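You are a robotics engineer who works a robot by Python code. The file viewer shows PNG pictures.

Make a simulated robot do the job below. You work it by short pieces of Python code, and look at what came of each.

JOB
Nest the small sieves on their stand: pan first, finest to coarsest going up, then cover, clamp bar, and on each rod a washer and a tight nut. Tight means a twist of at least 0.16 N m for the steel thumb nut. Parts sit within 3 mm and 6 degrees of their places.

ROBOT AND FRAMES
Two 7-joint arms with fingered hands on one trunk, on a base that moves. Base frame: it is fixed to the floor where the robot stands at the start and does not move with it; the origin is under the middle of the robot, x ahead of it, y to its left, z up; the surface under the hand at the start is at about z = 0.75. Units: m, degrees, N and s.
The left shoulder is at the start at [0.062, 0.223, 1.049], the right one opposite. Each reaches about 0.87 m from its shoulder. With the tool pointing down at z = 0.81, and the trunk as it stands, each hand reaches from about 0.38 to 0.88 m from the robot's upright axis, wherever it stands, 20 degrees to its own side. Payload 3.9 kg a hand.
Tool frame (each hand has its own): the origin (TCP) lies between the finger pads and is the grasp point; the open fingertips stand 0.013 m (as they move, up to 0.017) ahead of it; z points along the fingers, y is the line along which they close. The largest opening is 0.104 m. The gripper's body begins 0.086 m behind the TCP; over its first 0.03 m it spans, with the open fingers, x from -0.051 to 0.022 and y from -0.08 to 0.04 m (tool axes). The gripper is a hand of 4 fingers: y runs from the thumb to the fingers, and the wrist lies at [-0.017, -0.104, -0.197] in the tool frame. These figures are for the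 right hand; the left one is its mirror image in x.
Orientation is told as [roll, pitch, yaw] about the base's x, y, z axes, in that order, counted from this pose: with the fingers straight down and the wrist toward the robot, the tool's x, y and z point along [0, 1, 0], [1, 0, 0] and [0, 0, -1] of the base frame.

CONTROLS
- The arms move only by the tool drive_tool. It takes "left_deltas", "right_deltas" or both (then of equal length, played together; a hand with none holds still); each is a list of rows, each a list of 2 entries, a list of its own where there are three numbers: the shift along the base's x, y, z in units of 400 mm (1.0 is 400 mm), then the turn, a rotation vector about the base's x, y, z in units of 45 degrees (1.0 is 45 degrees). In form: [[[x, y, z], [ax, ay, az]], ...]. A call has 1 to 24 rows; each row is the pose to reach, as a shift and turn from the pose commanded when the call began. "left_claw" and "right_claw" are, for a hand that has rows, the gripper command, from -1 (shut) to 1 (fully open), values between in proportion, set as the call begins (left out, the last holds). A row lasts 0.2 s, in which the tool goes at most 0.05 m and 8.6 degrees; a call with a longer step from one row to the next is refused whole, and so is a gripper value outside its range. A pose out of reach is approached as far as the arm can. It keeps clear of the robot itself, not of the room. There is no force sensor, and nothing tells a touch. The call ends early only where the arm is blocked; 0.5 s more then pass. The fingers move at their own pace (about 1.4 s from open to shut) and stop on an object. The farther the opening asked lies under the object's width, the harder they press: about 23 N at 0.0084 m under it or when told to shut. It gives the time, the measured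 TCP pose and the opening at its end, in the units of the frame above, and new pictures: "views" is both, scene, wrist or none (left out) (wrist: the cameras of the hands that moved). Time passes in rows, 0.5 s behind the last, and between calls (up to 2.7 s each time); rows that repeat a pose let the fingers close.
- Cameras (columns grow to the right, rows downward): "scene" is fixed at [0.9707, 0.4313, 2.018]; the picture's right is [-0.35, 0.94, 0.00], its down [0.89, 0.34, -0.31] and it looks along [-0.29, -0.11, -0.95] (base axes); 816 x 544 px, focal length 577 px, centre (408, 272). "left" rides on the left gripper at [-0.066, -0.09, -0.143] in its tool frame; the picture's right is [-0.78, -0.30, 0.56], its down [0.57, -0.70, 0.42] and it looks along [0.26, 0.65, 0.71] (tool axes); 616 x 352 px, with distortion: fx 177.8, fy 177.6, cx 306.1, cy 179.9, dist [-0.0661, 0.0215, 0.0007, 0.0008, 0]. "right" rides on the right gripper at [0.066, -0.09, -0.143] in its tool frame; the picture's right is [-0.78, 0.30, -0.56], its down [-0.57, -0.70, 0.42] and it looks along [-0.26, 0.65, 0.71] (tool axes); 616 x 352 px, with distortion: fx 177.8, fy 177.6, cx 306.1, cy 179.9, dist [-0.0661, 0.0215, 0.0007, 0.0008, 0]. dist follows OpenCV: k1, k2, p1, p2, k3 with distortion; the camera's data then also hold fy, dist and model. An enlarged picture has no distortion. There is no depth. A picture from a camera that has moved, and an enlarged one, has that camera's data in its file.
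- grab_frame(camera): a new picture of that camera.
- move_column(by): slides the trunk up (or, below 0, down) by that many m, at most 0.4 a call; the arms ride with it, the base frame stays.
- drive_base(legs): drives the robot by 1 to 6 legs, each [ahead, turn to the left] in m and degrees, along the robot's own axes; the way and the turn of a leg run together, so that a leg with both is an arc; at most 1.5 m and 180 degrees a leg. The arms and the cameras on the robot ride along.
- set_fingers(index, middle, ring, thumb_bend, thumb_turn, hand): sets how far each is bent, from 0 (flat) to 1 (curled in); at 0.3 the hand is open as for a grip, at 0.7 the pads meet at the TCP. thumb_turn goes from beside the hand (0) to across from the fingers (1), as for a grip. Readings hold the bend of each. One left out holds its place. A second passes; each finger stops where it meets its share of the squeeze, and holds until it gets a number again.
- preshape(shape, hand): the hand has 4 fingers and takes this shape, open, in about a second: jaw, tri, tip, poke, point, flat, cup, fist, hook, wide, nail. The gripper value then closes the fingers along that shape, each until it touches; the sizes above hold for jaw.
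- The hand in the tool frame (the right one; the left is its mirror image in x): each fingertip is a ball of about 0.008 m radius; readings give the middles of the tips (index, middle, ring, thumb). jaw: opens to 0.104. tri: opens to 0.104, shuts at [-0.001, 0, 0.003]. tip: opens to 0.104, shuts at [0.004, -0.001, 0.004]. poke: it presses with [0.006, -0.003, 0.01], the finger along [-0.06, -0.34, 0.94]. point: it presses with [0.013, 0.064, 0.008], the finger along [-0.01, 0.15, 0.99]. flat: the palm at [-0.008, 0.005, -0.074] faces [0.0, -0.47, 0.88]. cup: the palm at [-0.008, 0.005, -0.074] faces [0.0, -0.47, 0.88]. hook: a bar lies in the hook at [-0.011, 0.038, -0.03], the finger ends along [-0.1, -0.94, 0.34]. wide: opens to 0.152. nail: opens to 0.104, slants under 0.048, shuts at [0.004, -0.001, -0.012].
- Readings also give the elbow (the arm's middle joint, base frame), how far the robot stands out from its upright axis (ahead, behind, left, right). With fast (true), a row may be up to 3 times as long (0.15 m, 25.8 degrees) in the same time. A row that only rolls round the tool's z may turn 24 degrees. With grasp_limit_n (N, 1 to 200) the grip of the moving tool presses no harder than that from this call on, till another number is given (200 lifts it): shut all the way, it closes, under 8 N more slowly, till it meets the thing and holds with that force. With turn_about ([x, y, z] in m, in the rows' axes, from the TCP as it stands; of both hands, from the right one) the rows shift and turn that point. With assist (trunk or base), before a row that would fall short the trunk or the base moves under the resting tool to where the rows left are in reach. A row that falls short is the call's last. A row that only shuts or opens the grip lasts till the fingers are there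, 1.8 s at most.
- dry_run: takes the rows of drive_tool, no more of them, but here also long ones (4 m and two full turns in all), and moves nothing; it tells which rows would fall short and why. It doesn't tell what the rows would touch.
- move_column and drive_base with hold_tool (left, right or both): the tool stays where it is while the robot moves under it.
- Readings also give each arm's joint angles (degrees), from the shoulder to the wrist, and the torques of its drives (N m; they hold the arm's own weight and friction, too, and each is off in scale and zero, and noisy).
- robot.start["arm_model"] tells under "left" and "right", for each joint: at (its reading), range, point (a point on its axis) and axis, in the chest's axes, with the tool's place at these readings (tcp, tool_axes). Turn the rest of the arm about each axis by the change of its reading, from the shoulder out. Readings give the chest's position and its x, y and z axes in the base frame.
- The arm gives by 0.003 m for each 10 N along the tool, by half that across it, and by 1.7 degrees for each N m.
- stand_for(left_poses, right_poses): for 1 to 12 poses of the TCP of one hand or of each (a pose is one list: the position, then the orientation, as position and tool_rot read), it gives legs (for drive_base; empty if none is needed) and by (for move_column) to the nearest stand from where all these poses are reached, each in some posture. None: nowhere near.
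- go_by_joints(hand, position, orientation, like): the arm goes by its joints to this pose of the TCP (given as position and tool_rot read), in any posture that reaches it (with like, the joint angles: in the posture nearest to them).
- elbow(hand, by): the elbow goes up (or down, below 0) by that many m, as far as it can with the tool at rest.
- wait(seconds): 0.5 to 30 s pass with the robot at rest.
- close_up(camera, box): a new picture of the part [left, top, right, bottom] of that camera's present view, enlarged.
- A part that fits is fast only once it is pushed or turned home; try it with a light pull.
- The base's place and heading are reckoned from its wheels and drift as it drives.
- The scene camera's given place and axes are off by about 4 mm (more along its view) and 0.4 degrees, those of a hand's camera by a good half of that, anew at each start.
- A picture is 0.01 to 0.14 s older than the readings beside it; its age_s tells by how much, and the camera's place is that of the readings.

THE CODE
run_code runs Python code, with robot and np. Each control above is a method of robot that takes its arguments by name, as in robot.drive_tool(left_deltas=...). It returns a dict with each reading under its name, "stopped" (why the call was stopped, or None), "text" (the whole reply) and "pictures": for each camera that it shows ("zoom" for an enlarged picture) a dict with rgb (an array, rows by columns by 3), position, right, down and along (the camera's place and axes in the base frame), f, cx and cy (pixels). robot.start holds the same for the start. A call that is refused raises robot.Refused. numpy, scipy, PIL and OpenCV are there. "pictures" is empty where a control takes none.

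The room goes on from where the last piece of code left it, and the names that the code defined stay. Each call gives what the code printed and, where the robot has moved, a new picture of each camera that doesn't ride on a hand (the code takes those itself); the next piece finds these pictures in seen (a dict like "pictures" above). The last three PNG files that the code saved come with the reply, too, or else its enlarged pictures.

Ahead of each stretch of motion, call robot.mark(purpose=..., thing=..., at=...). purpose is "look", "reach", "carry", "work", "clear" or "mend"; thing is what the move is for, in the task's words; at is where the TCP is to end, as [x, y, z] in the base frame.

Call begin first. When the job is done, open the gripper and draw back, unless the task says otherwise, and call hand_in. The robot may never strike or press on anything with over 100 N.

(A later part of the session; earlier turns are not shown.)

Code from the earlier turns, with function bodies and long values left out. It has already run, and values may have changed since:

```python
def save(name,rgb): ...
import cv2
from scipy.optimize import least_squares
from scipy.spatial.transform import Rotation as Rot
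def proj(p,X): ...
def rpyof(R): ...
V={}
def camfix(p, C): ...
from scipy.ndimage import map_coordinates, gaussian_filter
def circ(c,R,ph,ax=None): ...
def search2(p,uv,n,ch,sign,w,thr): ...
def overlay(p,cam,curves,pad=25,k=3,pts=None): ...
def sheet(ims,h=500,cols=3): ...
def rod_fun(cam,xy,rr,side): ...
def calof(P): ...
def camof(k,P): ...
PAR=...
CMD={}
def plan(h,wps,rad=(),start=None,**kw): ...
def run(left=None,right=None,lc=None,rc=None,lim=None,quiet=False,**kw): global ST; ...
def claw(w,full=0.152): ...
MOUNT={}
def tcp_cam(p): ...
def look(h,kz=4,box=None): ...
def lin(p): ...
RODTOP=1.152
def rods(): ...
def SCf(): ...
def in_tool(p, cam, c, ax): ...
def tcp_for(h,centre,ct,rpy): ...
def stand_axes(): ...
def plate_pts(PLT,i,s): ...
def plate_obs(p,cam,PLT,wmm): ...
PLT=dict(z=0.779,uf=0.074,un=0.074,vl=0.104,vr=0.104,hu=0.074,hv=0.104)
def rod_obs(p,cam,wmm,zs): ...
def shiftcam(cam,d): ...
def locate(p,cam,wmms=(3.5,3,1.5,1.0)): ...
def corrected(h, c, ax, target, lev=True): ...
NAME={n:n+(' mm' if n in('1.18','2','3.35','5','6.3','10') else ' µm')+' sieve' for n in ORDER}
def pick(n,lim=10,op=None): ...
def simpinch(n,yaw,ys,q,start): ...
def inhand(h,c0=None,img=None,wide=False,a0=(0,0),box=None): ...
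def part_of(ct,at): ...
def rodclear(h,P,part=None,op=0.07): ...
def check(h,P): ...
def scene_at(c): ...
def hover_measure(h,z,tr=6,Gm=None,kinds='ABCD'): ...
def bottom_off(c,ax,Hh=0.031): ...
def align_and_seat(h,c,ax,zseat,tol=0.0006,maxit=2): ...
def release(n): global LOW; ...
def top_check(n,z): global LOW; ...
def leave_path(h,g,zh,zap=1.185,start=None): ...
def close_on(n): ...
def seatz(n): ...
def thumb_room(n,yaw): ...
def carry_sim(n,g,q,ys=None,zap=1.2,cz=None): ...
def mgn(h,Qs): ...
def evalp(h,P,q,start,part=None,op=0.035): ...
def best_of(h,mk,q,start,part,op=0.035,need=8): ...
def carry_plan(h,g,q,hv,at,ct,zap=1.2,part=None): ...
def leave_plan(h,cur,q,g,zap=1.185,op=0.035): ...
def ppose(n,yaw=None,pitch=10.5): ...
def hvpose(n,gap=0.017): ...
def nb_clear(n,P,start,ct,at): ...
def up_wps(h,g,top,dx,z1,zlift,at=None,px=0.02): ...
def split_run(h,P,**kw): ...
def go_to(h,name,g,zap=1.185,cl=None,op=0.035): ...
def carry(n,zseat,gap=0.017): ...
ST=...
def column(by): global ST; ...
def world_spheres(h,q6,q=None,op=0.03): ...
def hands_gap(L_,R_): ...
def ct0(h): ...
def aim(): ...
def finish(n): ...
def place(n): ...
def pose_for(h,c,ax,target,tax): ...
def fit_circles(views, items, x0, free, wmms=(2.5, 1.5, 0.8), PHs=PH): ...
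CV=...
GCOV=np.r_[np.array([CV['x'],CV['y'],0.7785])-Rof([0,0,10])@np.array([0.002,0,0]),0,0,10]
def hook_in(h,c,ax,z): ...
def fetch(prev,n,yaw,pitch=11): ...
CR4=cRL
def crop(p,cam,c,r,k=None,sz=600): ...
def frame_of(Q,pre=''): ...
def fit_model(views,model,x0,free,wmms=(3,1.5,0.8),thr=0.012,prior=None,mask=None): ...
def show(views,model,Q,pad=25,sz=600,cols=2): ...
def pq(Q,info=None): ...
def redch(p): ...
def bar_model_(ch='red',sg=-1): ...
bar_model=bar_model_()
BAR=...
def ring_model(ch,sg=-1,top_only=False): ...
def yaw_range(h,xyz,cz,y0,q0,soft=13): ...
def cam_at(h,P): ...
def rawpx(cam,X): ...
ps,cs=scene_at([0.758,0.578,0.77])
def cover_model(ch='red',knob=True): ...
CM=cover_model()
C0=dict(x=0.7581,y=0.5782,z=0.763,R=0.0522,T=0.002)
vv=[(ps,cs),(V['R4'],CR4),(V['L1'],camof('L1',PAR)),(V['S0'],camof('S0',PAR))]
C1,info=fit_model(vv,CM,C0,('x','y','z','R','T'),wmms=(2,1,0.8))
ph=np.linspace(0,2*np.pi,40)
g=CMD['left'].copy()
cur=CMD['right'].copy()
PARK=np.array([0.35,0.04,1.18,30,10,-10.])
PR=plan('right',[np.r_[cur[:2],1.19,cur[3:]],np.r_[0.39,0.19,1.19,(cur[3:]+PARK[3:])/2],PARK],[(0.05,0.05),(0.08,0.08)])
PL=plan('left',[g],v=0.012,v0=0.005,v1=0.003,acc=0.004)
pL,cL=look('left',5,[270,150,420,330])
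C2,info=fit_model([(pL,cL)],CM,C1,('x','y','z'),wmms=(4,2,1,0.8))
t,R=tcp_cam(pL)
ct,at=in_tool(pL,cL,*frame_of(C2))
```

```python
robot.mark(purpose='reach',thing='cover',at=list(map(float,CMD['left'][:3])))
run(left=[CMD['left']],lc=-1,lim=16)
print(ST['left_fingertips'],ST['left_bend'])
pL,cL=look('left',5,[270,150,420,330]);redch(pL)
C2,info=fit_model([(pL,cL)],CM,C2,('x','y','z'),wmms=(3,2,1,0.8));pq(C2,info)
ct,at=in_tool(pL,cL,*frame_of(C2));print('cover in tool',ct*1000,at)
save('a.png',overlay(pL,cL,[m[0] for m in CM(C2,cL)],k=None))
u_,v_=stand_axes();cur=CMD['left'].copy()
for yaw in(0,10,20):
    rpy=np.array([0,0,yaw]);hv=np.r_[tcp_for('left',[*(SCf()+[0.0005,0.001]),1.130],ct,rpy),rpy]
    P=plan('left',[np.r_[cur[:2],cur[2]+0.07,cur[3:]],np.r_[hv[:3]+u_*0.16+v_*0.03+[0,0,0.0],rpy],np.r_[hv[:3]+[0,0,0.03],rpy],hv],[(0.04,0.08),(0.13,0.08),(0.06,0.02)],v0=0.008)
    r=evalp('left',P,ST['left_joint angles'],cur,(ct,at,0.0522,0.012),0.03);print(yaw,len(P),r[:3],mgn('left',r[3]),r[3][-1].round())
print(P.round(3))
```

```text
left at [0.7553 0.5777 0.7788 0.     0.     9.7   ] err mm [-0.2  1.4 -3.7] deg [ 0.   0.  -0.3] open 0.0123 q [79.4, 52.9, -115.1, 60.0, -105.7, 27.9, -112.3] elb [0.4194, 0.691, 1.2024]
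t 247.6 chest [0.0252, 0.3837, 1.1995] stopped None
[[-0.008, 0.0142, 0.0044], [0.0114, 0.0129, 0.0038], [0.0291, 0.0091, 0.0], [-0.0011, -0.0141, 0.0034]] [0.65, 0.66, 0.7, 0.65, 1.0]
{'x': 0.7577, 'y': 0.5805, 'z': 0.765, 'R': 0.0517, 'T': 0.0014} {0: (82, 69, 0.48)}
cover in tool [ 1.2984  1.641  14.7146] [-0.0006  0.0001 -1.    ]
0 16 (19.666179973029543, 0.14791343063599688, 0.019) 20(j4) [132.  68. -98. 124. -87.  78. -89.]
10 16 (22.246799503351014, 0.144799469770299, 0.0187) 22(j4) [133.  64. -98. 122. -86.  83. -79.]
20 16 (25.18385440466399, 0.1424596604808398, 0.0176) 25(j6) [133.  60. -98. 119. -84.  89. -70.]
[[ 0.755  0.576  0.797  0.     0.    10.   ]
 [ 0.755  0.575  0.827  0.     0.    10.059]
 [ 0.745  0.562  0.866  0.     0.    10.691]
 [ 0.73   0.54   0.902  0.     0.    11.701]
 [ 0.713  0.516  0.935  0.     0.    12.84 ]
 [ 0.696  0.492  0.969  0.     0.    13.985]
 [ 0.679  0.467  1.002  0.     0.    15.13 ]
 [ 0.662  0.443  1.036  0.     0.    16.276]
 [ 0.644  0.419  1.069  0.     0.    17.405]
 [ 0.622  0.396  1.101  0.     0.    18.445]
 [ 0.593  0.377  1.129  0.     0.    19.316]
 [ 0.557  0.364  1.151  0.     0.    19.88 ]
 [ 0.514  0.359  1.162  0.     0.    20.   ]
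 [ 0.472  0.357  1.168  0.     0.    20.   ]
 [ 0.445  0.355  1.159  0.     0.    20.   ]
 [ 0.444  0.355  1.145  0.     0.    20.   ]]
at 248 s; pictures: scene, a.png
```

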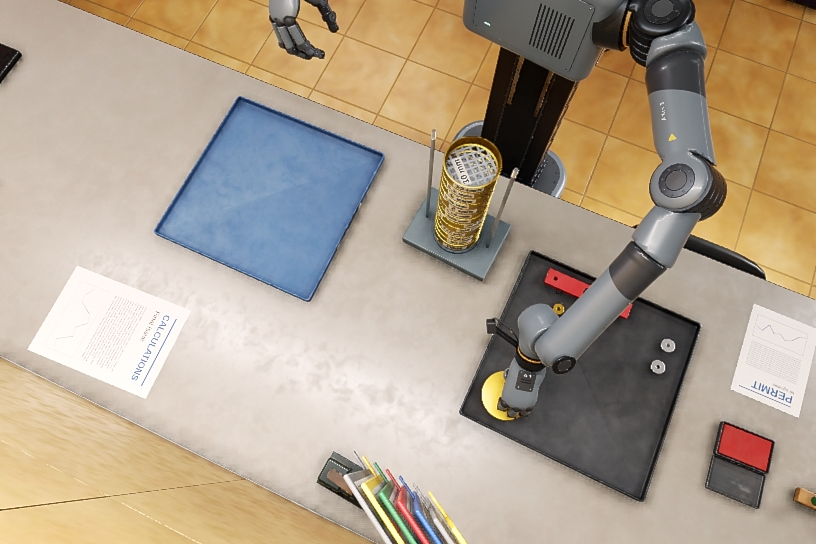

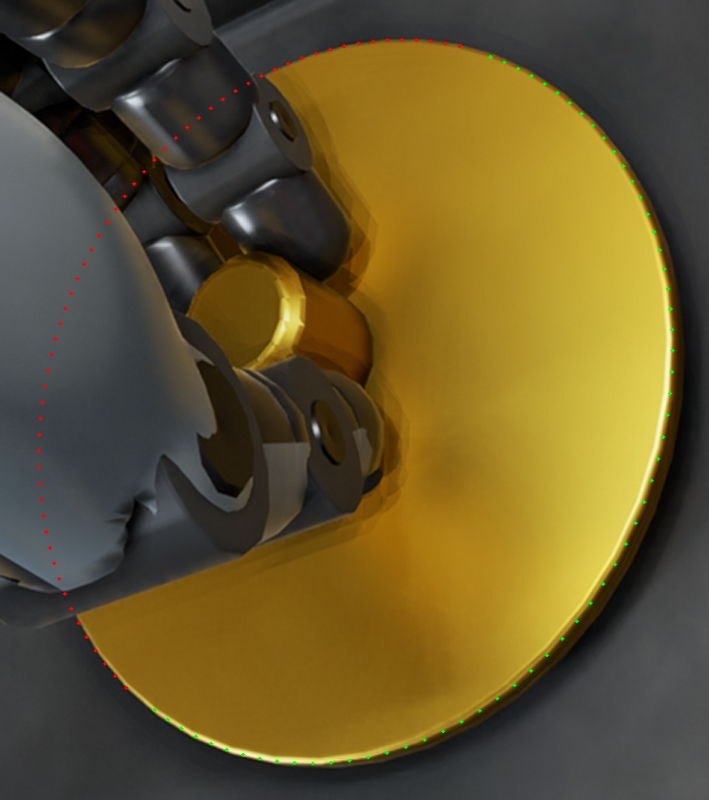

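```python
rpy=np.array([0,0,10.]);hv=np.r_[tcp_for('left',[*(SCf()+[0.0005,0.001]),1.131],ct,rpy),rpy]
P=plan('left',[np.r_[cur[:2],cur[2]+0.08,cur[3:]],np.r_[hv[:3]+u_*0.16+v_*0.025+[0,0,0.012],rpy],np.r_[hv[:3]+[0,0,0.032],rpy],hv],[(0.04,0.08),(0.13,0.08),(0.05,0.018)],v0=0.005,v1=0.005,acc=0.012)
r=evalp('left',P,ST['left_joint angles'],cur,(ct,at,0.0522,0.012),0.03);print(len(P),r[:3]);check('left',P)
robot.mark(purpose='carry',thing='cover',at=list(map(float,hv[:3])))
run(left=P)
def rview(box=None,k=6):
    c=cam_at('right',np.r_[ST['right_position'],ST['right_tool_rot']]);u=rawpx(c,[[*rods()[0],1.15],[*rods()[1],1.15],[*SCf(),0.78]])
    p,cam=look('right',k,box or [0,60,260,352]);redch(p);camL,info=locate(p,cam);return p,camL,info
def lview(box=None,k=5):
    p,cam=look('left',k,box or [215,40,520,352]);redch(p);camL,info=locate(p,cam);return p,camL,info
pL,cL,i1=lview();pR,cR,i2=rview();ps,cs=scene_at([*SCf(),1.125]);redch(ps);print(i1,i2)
t,R=tcp_cam(pL);c0=t+R@ct+(cL['position']-pL['position'])
vv=[(pL,cL),(ps,cs),(pR,cR)]
C3,info=fit_model(vv,CM,dict(C2,x=c0[0],y=c0[1],z=c0[2],a=0,b=0),('x','y','z','a','b'),wmms=(4,2,1,0.8));pq(C3,info)
print('off',1000*(np.array([C3['x'],C3['y']])-SCf()),in_tool(pL,cL,*frame_of(C3)))
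save('a.png',show(vv,CM,C3,pad=60));save('b.png',cv2.resize(pR['rgb'],None,fx=0.5,fy=0.5,interpolation=cv2.INTER_AREA))
```

```text
17 (22.319382681104315, 0.14930793541950124, 0.0191)
left at [ 0.4431  0.3566  1.1433 -0.1     0.      9.7   ] err mm [-0.8  1.3 -2.4] deg [-0.1  0.  -0.3] open 0.0105 q [132.7, 64.4, -98.3, 122.4, -85.9, 82.9, -79.3] elb [0.3304, 0.6865, 1.4289]
t 251.5 chest [0.0256, 0.3846, 1.2019] stopped None
{'d_mm': [-2.3, -0.8, 1.0], 'd_deg': [0.07, -0.04, 0.05], 'rods': [('L', 3), ('R', 65)], 'plate': [(0, 9), (2, 6), (3, 24)], 'med': 0.09} {'d_mm': [1.0, -0.2, -15.9], 'd_deg': [0.66, -0.58, -0.01], 'rods': [('L', 20), ('R', 51)], 'plate': [(0, 19), (2, 8)], 'med': 0.27}
{'x': 0.4432, 'y': 0.3574, 'z': 1.1292, 'R': 0.0517, 'T': 0.0014, 'a': -0.65, 'b': -1.44} {0: (82, 56, 0.77), 1: (36, 19, 1.13), 2: (18, 6, 1.41)}
off [-1.5956  1.4742] (array([ 0.0005, -0.0008,  0.0155]), array([-0.0251, -0.0143, -0.9996]))
at 252 s; pictures: scene, a.png, b.png
```

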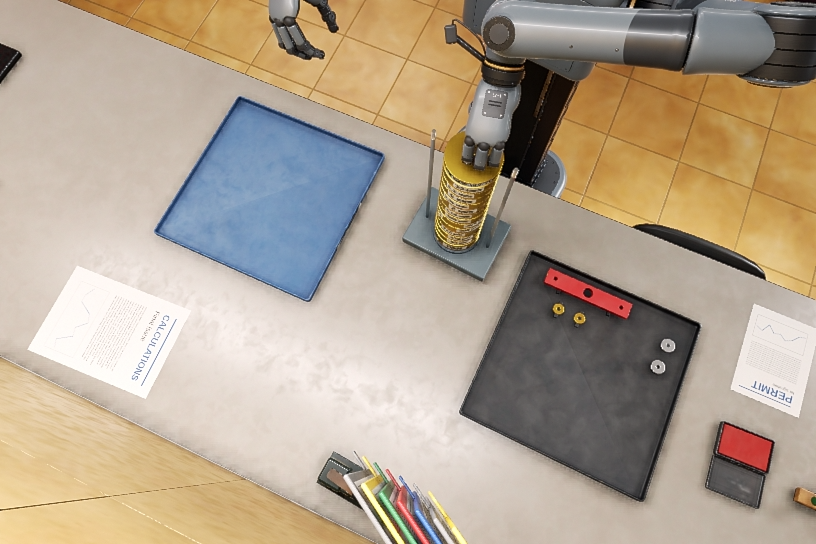

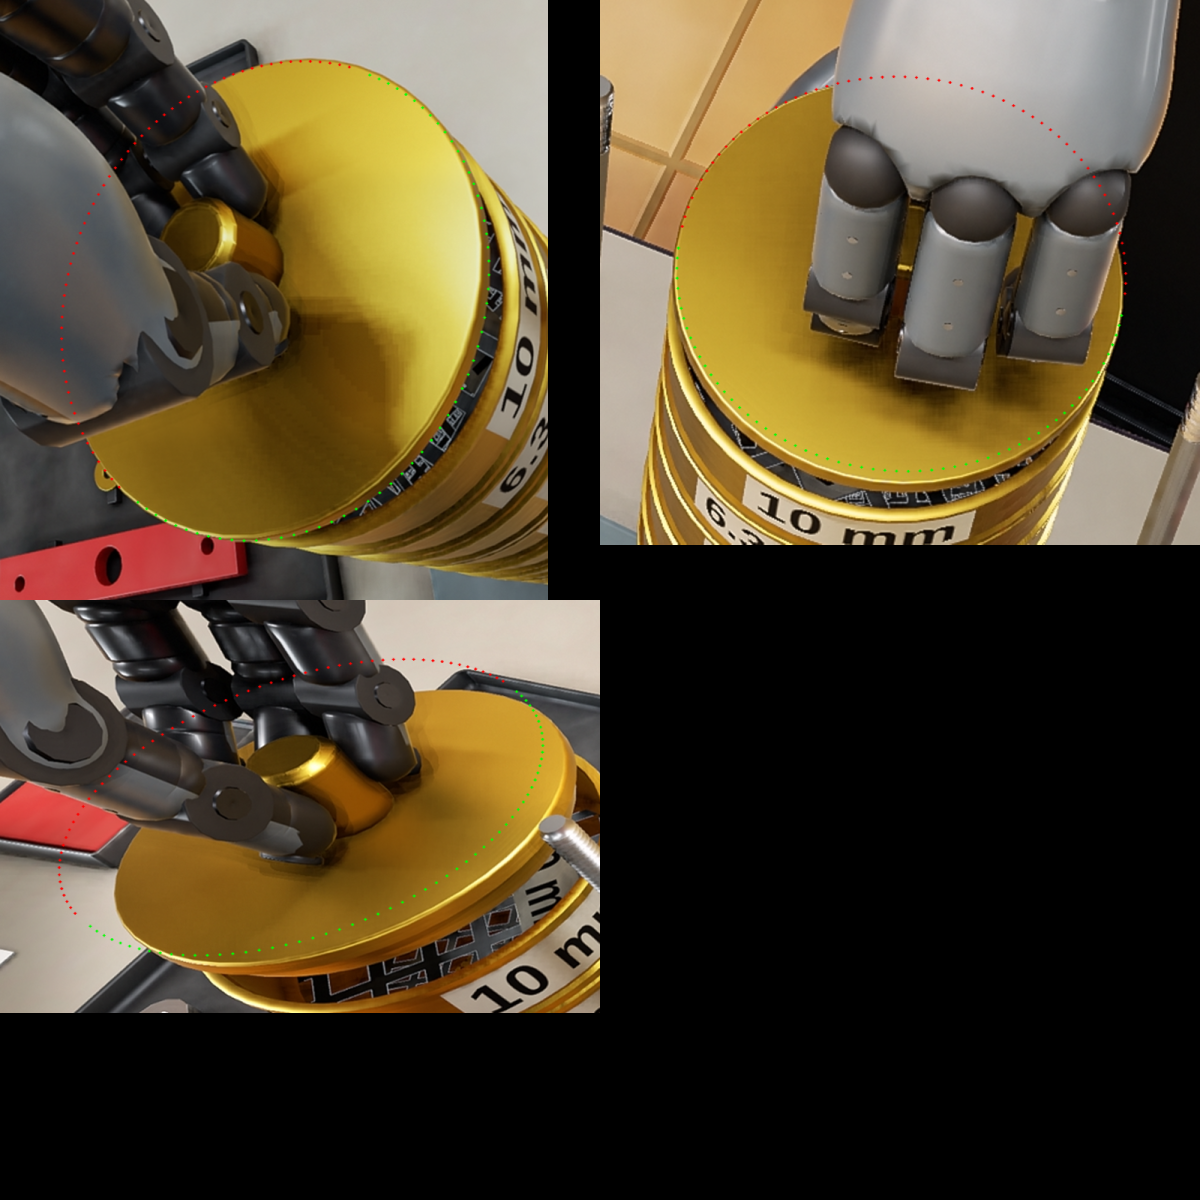

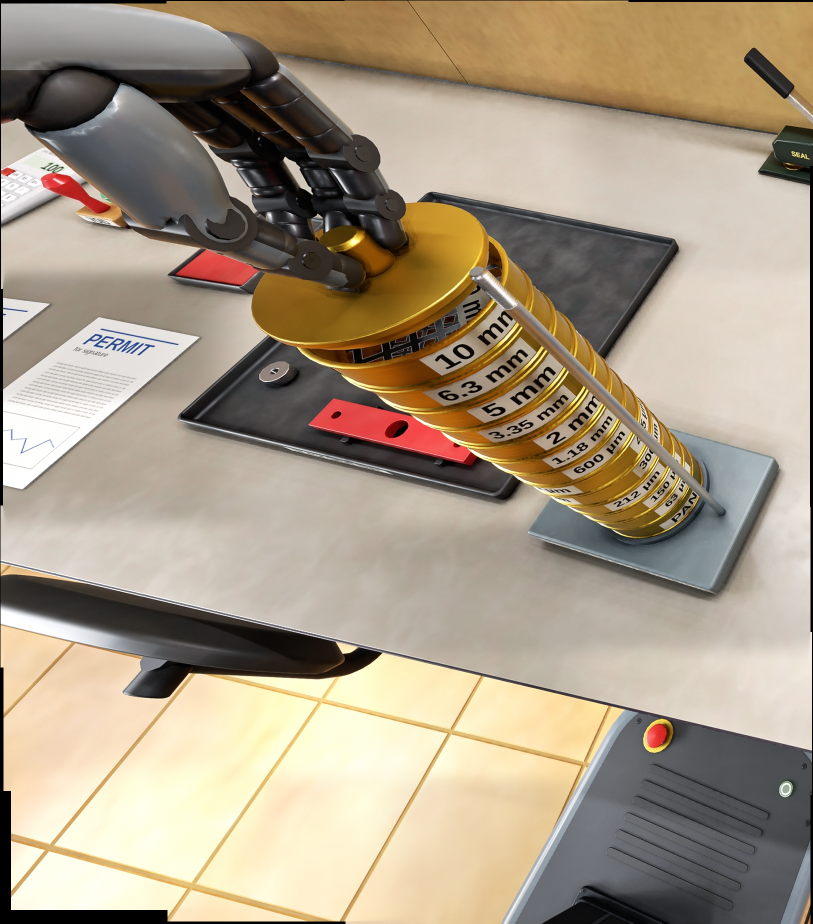

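```python
print(RODTOP)
_search2=globals().get('_search2',search2)
def search2(p,uv,n,ch,sign,w,thr):
    if ch!='rgb': return _search2(p,uv,n,ch,sign,w,thr)
    if 'f3' not in p: p['f3']=cv2.GaussianBlur(p['rgb'].astype(np.float32),(0,0),0.7)/255
    ts=np.arange(-w-1,w+1.01,0.25);S=uv[:,None]+ts[None,:,None]*n[:,None]
    I=np.stack([map_coordinates(p['f3'][...,k],[S[...,1],S[...,0]],order=1,mode='constant',cval=np.nan) for k in range(3)],-1)
    G=np.sqrt((((I[:,6:]-I[:,:-6])/1.5)**2).mean(-1));tt=ts[3:-3]
    okk=~np.isnan(G).any(1);G=np.nan_to_num(G)
    i=np.argmax(G*np.exp(-0.5*(tt/w)**2),1);g=G[np.arange(len(G)),i]
    wgt=np.clip(G-0.6*g[:,None],0,None)*(np.abs(tt[None]-tt[i][:,None])<=2);off=(wgt*tt).sum(1)/(wgt.sum(1)+1e-9)
    ok=okk&(g>thr)&(i>0)&(i<len(tt)-1)
    return uv+off[:,None]*n,n,ok
def hidden(cam,X,ztop=1.135,R=0.056):
    # is the way from the camera to X blocked by the stack
    s=np.linspace(0.02,1,60)[None,:,None];Y=X[:,None]*(1-s)+cam['position']*s
    return ((np.linalg.norm(Y[...,:2]-SCf(),axis=2)<R)&(Y[...,2]<ztop)).any(1)
def locate2(p,cam,extra=(),wmms=(3.5,2.5,1.5,1.0),zs=np.arange(0.79,1.106,0.004),useL=True):
    d=np.zeros(6);sg=np.r_[[0.0015]*3,[0.003]*3]
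    for w in wmms:
        c0=shiftcam(cam,d);RO=[];EO=[]
        for xy,sd,z,t,n in rod_obs(p,c0,w,zs):
            ok=~hidden(c0,np.c_[np.tile(xy,(len(z),1)),z])
            if ok.sum()>3 and (useL or xy[1]<0.36): RO.append((xy,sd,z[ok],t[ok],n[ok]))
        PO=plate_obs(p,c0,PLT,w+0.5)
        for model,Q in extra:
            for P,N,Tg,ch,s_ in model(Q,c0):
                dd=(P.mean(0)-c0['position'])@c0['along'];uv=proj(c0,P);tg=proj(c0,P+Tg*1e-4)-uv;n=np.c_[tg[:,1],-tg[:,0]];n/=np.linalg.norm(n,axis=1)[:,None];n*=np.sign(((proj(c0,P+N*1e-4)-uv)*n).sum(1))[:,None]
                t,n,ok=search2(p,uv,n,ch,s_,max(2,w*c0['f']/dd/1000),0.015);ok&=~hidden(c0,P)
                if ok.sum()>2: EO.append((P[ok],t[ok],n[ok]))
        def f(d):
            c=shiftcam(cam,d)
            o=[((proj(c,rod_fun(c,xy,0.00395,sd)(z))-t)*n).sum(1) for xy,sd,z,t,n in RO]+[((proj(c,plate_pts(PLT,i,s)[0])-t)*n).sum(1) for i,s,t,n in PO]+[0.6*((proj(c,P)-t)*n).sum(1) for P,t,n in EO]
            return np.concatenate(o+[0.9*d/sg])
        s=least_squares(f,d,loss='cauchy',f_scale=max(1,w),x_scale=0.001);d=s.x
    info=dict(d_mm=np.round(d[:3]*1000,1).tolist(),d_deg=np.round(np.degrees(d[3:]),2).tolist(),rods=[(('L' if xy[1]>0.36 else 'R'),len(z)) for xy,sd,z,t,n in RO[::2]],plate=[(i,len(s_)) for i,s_,t,n in PO],ex=sum(len(e[0]) for e in EO),med=round(float(np.median(np.abs(s.fun))),2))
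    return shiftcam(cam,d),info
cR,i2=locate2(pR,camfix(pR,calof(PAR)),[(bar_model,BAR)]);print(i2,cR['position'])
cL,i1=locate2(pL,camfix(pL,calof(PAR)),[(bar_model,BAR)]);print(i1)
def cover_model2(Q,cam,ref=None):
    c,R=frame_of(Q);rf=ref or Q;c0,R0=frame_of(rf);v=R0.T@(cam['position']-c0);a=np.arctan2(v[1],v[0]);o=[]
    ph=np.linspace(-1.52,1.52,60)
    for aa,z,r,k in((a+np.pi,-0.0005,Q['R'],1),(a,-Q['T'],Q['R'],1),(a,-Q['H'],Q['Rs'],0.55)):
        d=np.c_[np.cos(aa+ph*k),np.sin(aa+ph*k),0*ph];o.append((d*r+[0,0,z],d,'rgb',0))
    return [(c+P@R.T,N@R.T,np.cross(N,[0,0,1.])@R.T,ch_,s_) for P,N,ch_,s_ in o]
vv=[(pL,cL),(ps,cs),(pR,cR)]
C3,info=fit_model(vv,cover_model2,dict(C2,x=c0[0],y=c0[1],z=c0[2],a=0,b=0,R=0.052,T=0.0035,H=0.012,Rs=0.048),('x','y','z','a','b'),wmms=(2,1.2,0.8));pq(C3,info)
C3,info=fit_model(vv,cover_model2,C3,('x','y','z','a','b','R','T','H','Rs'),wmms=(1.2,0.8,0.5));pq(C3,info)
print('off',1000*(np.array([C3['x'],C3['y']])-SCf()),in_tool(pL,cL,*frame_of(C3)))
save('a.png',show(vv,cover_model2,C3,pad=60,sz=750))
```

```text
1.152
{'d_mm': [1.0, -0.9, -0.2], 'd_deg': [-0.01, -0.13, 0.04], 'rods': [('R', 68)], 'plate': [(0, 20), (2, 8)], 'ex': 144, 'med': 0.14} [0.2861 0.0384 1.3482]
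{'d_mm': [-1.4, -0.6, -0.6], 'd_deg': [0.06, 0.02, -0.03], 'rods': [('R', 80)], 'plate': [(0, 9), (2, 5), (3, 24)], 'ex': 164, 'med': 0.1}
{'x': 0.4389, 'y': 0.3599, 'z': 1.1314, 'R': 0.052, 'T': 0.0035, 'a': -0.29, 'b': -0.77, 'H': 0.012, 'Rs': 0.048} {0: (77, 25, 2.02), 1: (20, 9, 1.34), 2: (79, 32, 1.53)}
{'x': 0.4401, 'y': 0.3598, 'z': 1.1296, 'R': 0.0527, 'T': 0.0002, 'a': -0.81, 'b': -2.41, 'H': 0.007, 'Rs': 0.0499} {0: (69, 34, 1.3), 1: (23, 17, 0.69), 2: (67, 43, 0.9)}
off [-4.717   3.8893] (array([ 0.0034, -0.0035,  0.0152]), array([-0.0411, -0.0199, -0.999 ]))
at 252 s; pictures: a.png
```

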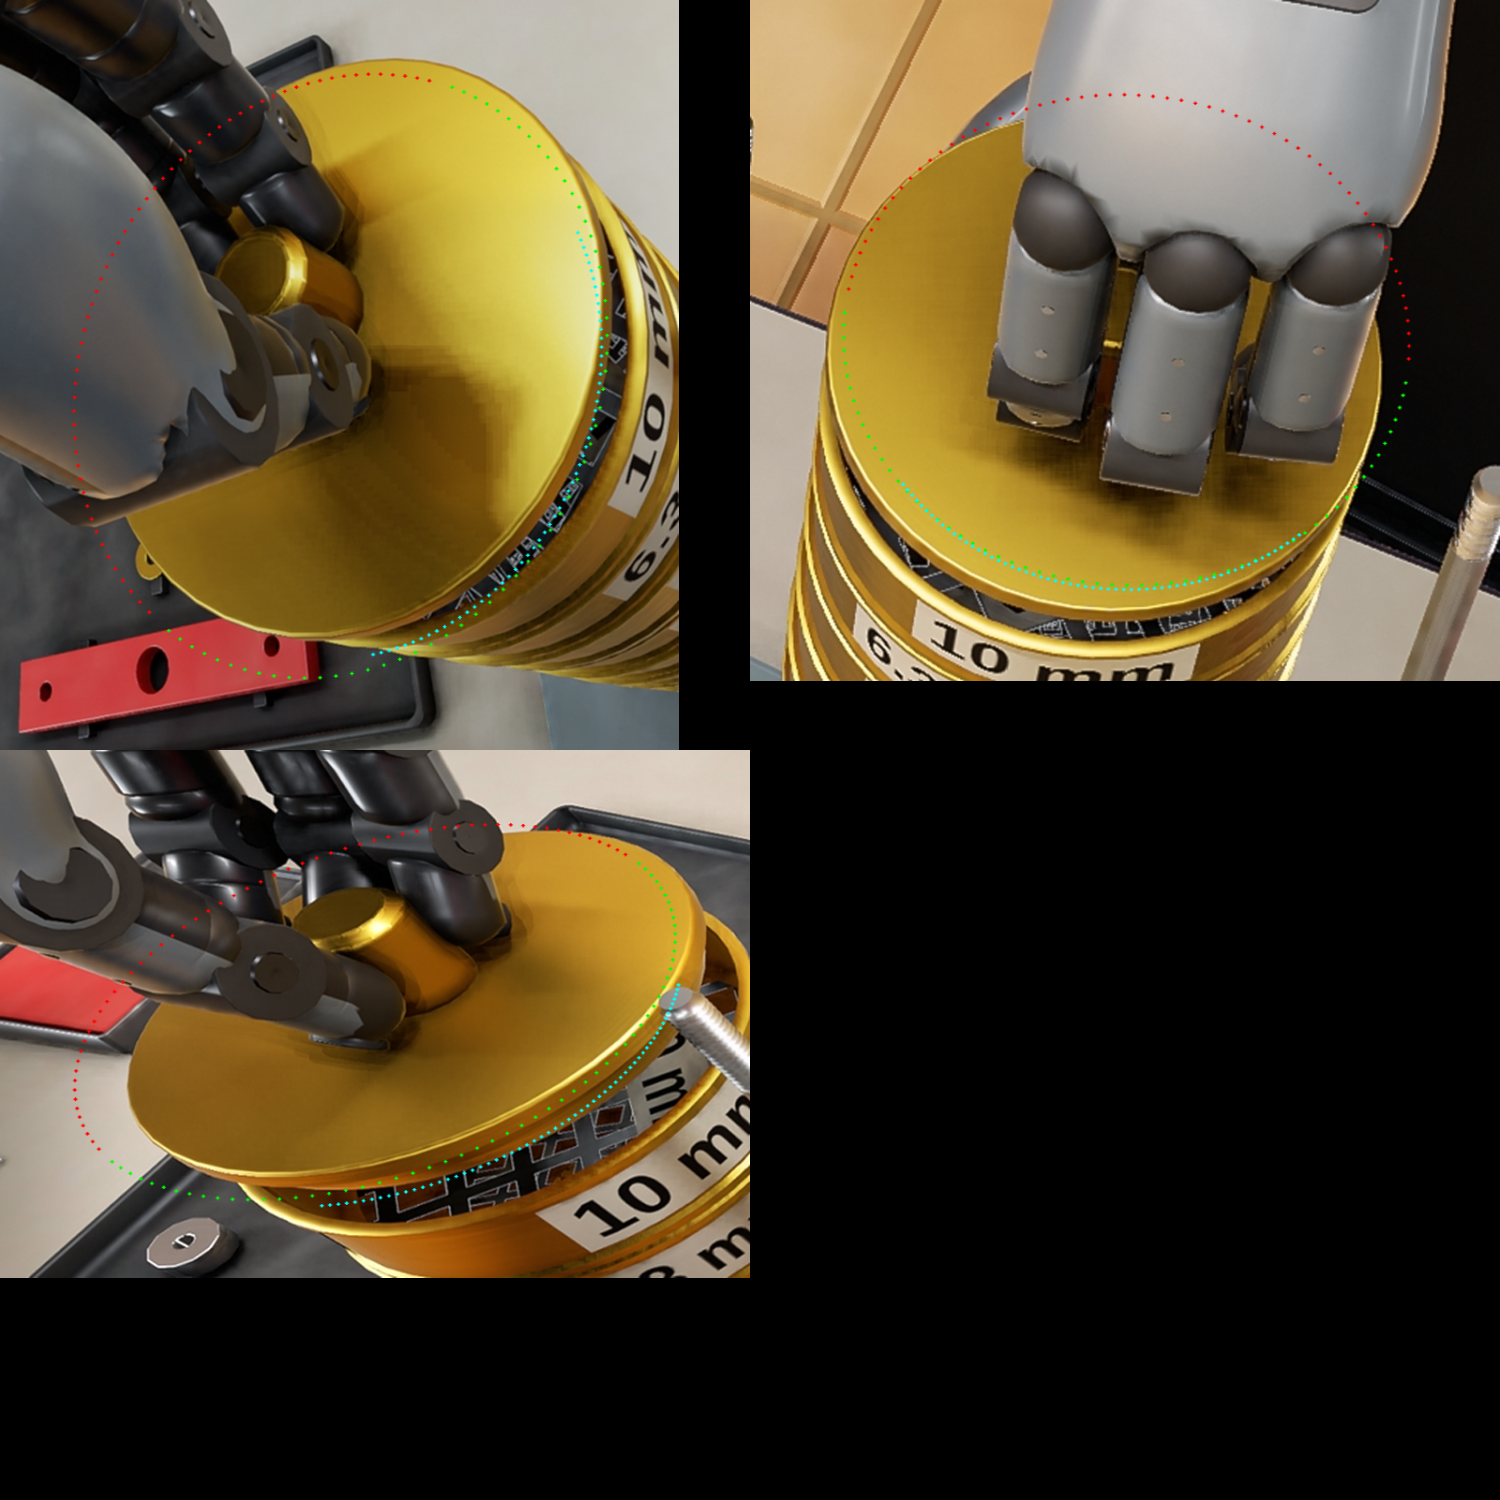

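```python
def tool_of(cam):
    d=calof(PAR)[cam['cam']];M=np.array([cam['right'],cam['down'],cam['along']]).T@Rot.from_rotvec(d[3:]).as_matrix().T;pos=cam['position']-M@d[:3]
    t,Rm=MOUNT[cam['cam']];R=Rot.from_matrix(M@Rm.T).as_matrix();return pos-R@t,R
def setpose(Q,c,R):
    a=R[:,2];v=np.cross([0,0,1.],a);s=np.linalg.norm(v);rv=v/s*np.arcsin(s) if s>1e-9 else np.zeros(3);Rw=Rot.from_rotvec(rv).as_matrix().T@R
    return dict(Q,x=c[0],y=c[1],z=c[2],a=rv[1],b=-rv[0],w=np.arctan2(Rw[1,0],Rw[0,0]))
def to_tool(cam,Q): t,R=tool_of(cam);c,Rq=frame_of(Q);return R.T@(c-t),R.T@Rq
def from_tool(cam,Q,H): t,R=tool_of(cam);return setpose(Q,t+R@H[0],R@H[1])
t,R=tool_of(cL);print(t,rpyof(R));c0=t+R@ct;print(c0)
C3,info=fit_model(vv,cover_model2,dict(x=c0[0],y=c0[1],z=c0[2],a=0,b=0,R=0.052,T=0.0035,H=0.012,Rs=0.048),('x','y','z','a','b'),wmms=(2,1.2,0.8));pq(C3,info)
C3,info=fit_model(vv,cover_model2,C3,('x','y','z','a','b','R','T','H','Rs'),wmms=(1.2,0.8,0.5));pq(C3,info)
print('off',1000*(np.array([C3['x'],C3['y']])-SCf()),to_tool(cL,C3)[0])
save('a.png',show(vv,cover_model2,C3,pad=60,sz=750))
```

```text
[0.4427 0.3565 1.1443] [-0.0631 -0.0577  9.7512]
[0.4441 0.358  1.1296]
{'x': 0.4447, 'y': 0.3577, 'z': 1.1302, 'a': 0.58, 'b': -0.53, 'R': 0.052, 'T': 0.0035, 'H': 0.012, 'Rs': 0.048} {0: (110, 30, 2.04), 1: (145, 115, 0.55), 2: (109, 69, 0.65)}
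{'x': 0.4449, 'y': 0.3577, 'z': 1.1301, 'a': 0.92, 'b': 0.36, 'R': 0.052, 'T': 0.0022, 'H': 0.0129, 'Rs': 0.0477} {0: (112, 81, 0.88), 1: (146, 101, 0.8), 2: (145, 122, 0.36)}
off [0.1395 1.8076] [0.0008 0.0024 0.0141]
at 252 s; pictures: a.png
```

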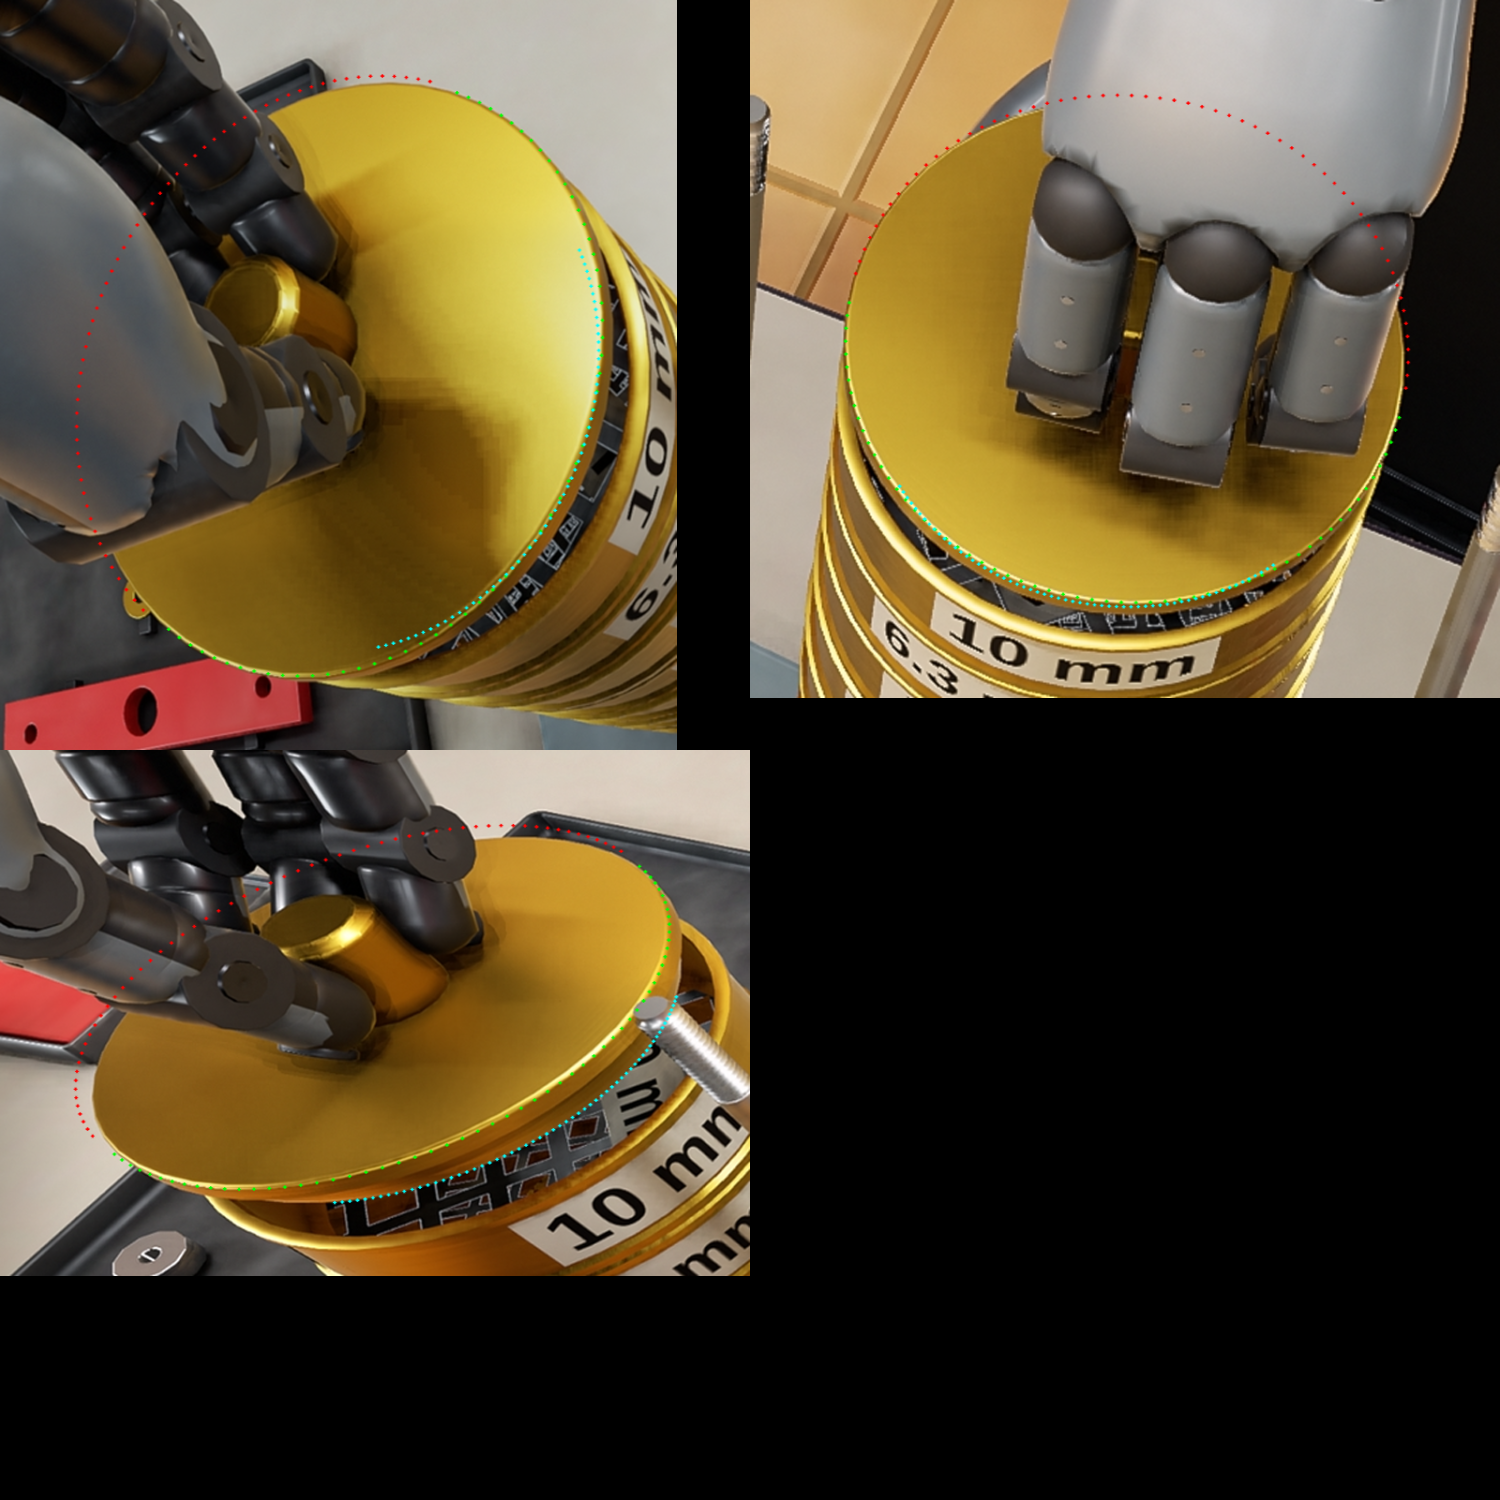

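```python
def cover_model3(Q,cam,ref=None):
    c,R=frame_of(Q);rf=ref or Q;c0,R0=frame_of(rf);v=R0.T@(cam['position']-c0);a=np.arctan2(v[1],v[0]);o=[]
    ph=np.linspace(-1.52,1.52,60)
    for aa,z,r,k in((a+np.pi,-0.0005,Q['R'],1),(a,-Q['T'],Q['R'],1)):
        d=np.c_[np.cos(aa+ph*k),np.sin(aa+ph*k),0*ph];o.append((d*r+[0,0,z],d,'yel',-1))
    return [(c+P@R.T,N@R.T,np.cross(N,[0,0,1.])@R.T,ch_,s_) for P,N,ch_,s_ in o]
vl=[(lin(p),c) for p,c in vv]
C3,info=fit_model(vl,cover_model3,dict(x=0.4455,y=0.3575,z=1.1285,a=0,b=0,R=0.052,T=0.004,H=0.012,Rs=0.048),('x','y','z','a','b'),wmms=(2.5,1.5,0.8),thr=0.03);pq(C3,info)
C3,info=fit_model(vl,cover_model3,C3,('x','y','z','a','b','R','T'),wmms=(1.0,0.6),thr=0.03);pq(C3,info)
print('off',1000*(np.array([C3['x'],C3['y']])-SCf()),to_tool(cL,C3)[0])
save('a.png',show(vv,cover_model2,C3,pad=60,sz=750))
```

```text
{'x': 0.4448, 'y': 0.3574, 'z': 1.1275, 'a': 1.42, 'b': 1.16, 'R': 0.052, 'T': 0.004, 'H': 0.012, 'Rs': 0.048} {0: (69, 46, 0.64), 1: (69, 58, 0.63), 2: (71, 59, 0.65)}
{'x': 0.4448, 'y': 0.3575, 'z': 1.1274, 'a': 1.47, 'b': 1.24, 'R': 0.0522, 'T': 0.0037, 'H': 0.012, 'Rs': 0.048} {0: (68, 55, 0.53), 1: (68, 60, 0.46), 2: (69, 55, 0.66)}
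off [0.0125 1.5541] [0.0006 0.0023 0.0169]
at 252 s; pictures: a.png
```

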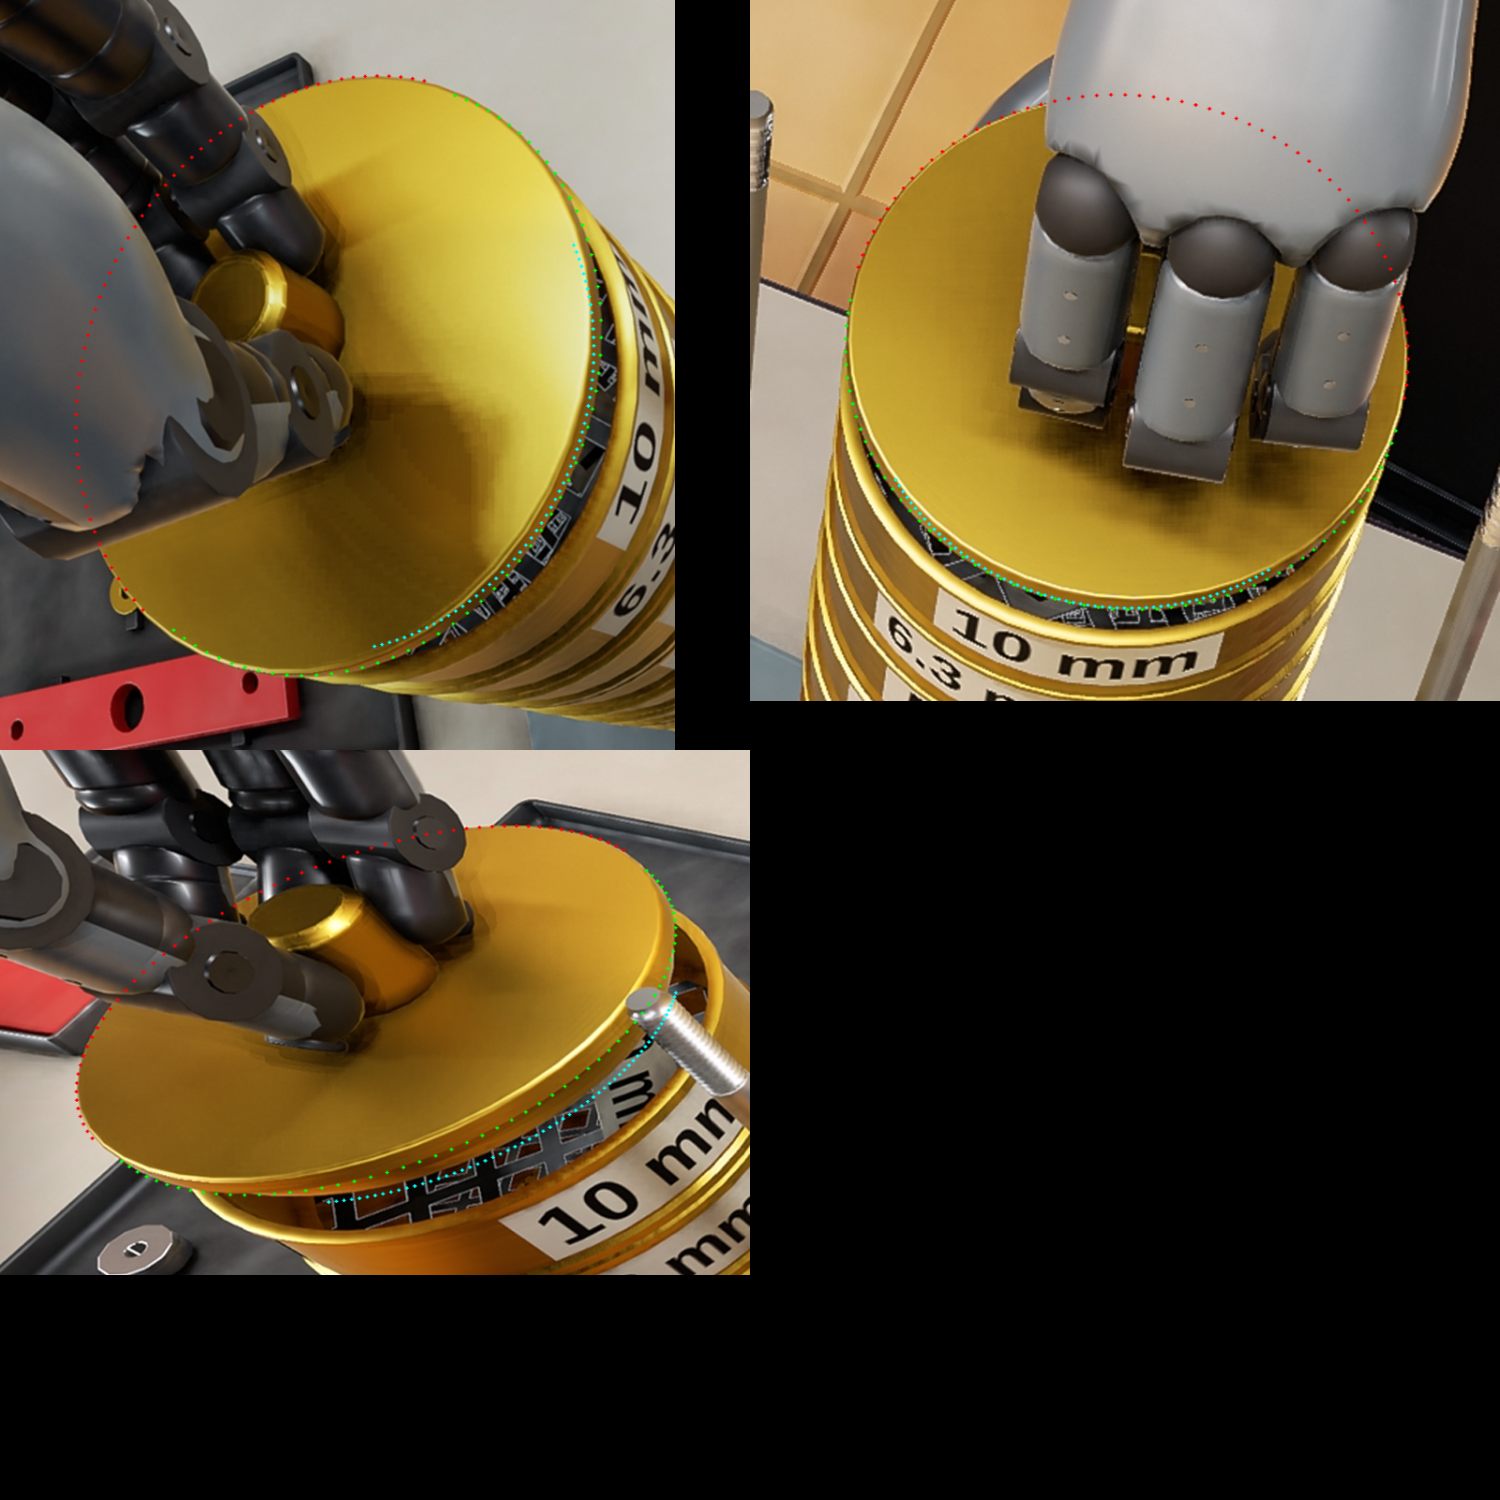

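```python
c,Rq=frame_of(C3);HC=to_tool(cL,C3)
tg=corrected('left',c,Rq,[*(SCf()+[0.0006,0.0012]),1.1125]);mid=tg.copy();mid[2]+=0.011
P=np.array([mid,np.r_[tg[:2],tg[2]+0.0065,tg[3:]],np.r_[tg[:2],tg[2]+0.003,tg[3:]],tg]);print(CMD['left'],tg)
robot.mark(purpose='carry',thing='cover',at=list(map(float,tg[:3])))
run(left=P)
def views(z=1.125,extra=(),lbox=None,xy=None,kl=5):
    pL,c=look('left',kl,lbox or [215,40,520,352]);redch(pL);cL,i1=locate2(pL,c,extra)
    pR,c=look('right',6,[0,60,260,300]);redch(pR);cR,i2=locate2(pR,c,extra)
    ps,cs=scene_at([*(SCf() if xy is None else xy),z]);redch(ps);print(i1,i2,sep='\n')
    return [(pL,cL),(ps,cs),(pR,cR)]
vv=views(extra=[(bar_model,BAR)]);vl=[(lin(p),c) for p,c in vv]
C4,info=fit_model(vl,cover_model3,from_tool(vv[0][1],C3,HC),('x','y','z','a','b'),wmms=(2.0,1.2,0.8),thr=0.03);pq(C4,info)
print('off',1000*(np.array([C4['x'],C4['y']])-SCf()),to_tool(vv[0][1],C4)[0])
save('a.png',show(vv,cover_model3,C4,pad=60,sz=750))
```

```text
[ 0.4439  0.3553  1.1457  0.      0.     10.    ] [ 0.4441  0.3546  1.1308  0.9636 -1.6601  9.986 ]
left at [ 0.4443  0.3551  1.1288  1.1    -1.8     9.7   ] err mm [ 0.2  0.5 -2. ] deg [ 0.1 -0.1 -0.3] open 0.0105 q [132.1, 61.8, -99.2, 123.3, -88.6, 83.0, -76.3] elb [0.3389, 0.6779, 1.4314]
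t 252.7 chest [0.0254, 0.3844, 1.2019] stopped None
{'d_mm': [-1.1, -1.1, 0.2], 'd_deg': [0.02, -0.07, -0.07], 'rods': [('R', 79)], 'plate': [(0, 10), (2, 8)], 'ex': 169, 'med': 0.11}
{'d_mm': [0.7, -1.1, -0.2], 'd_deg': [0.01, -0.11, 0.0], 'rods': [('R', 65)], 'plate': [(0, 20), (2, 8)], 'ex': 145, 'med': 0.11}
{'x': 0.4461, 'y': 0.3566, 'z': 1.1119, 'a': -0.21, 'b': 0.19, 'R': 0.0522, 'T': 0.0037, 'H': 0.012, 'Rs': 0.048, 'w': -0.02} {0: (52, 31, 0.95), 1: (63, 49, 0.34), 2: (57, 53, 0.54)}
off [1.2654 0.6486] [0.0008 0.002  0.0169]
at 253 s; pictures: scene, a.png
```

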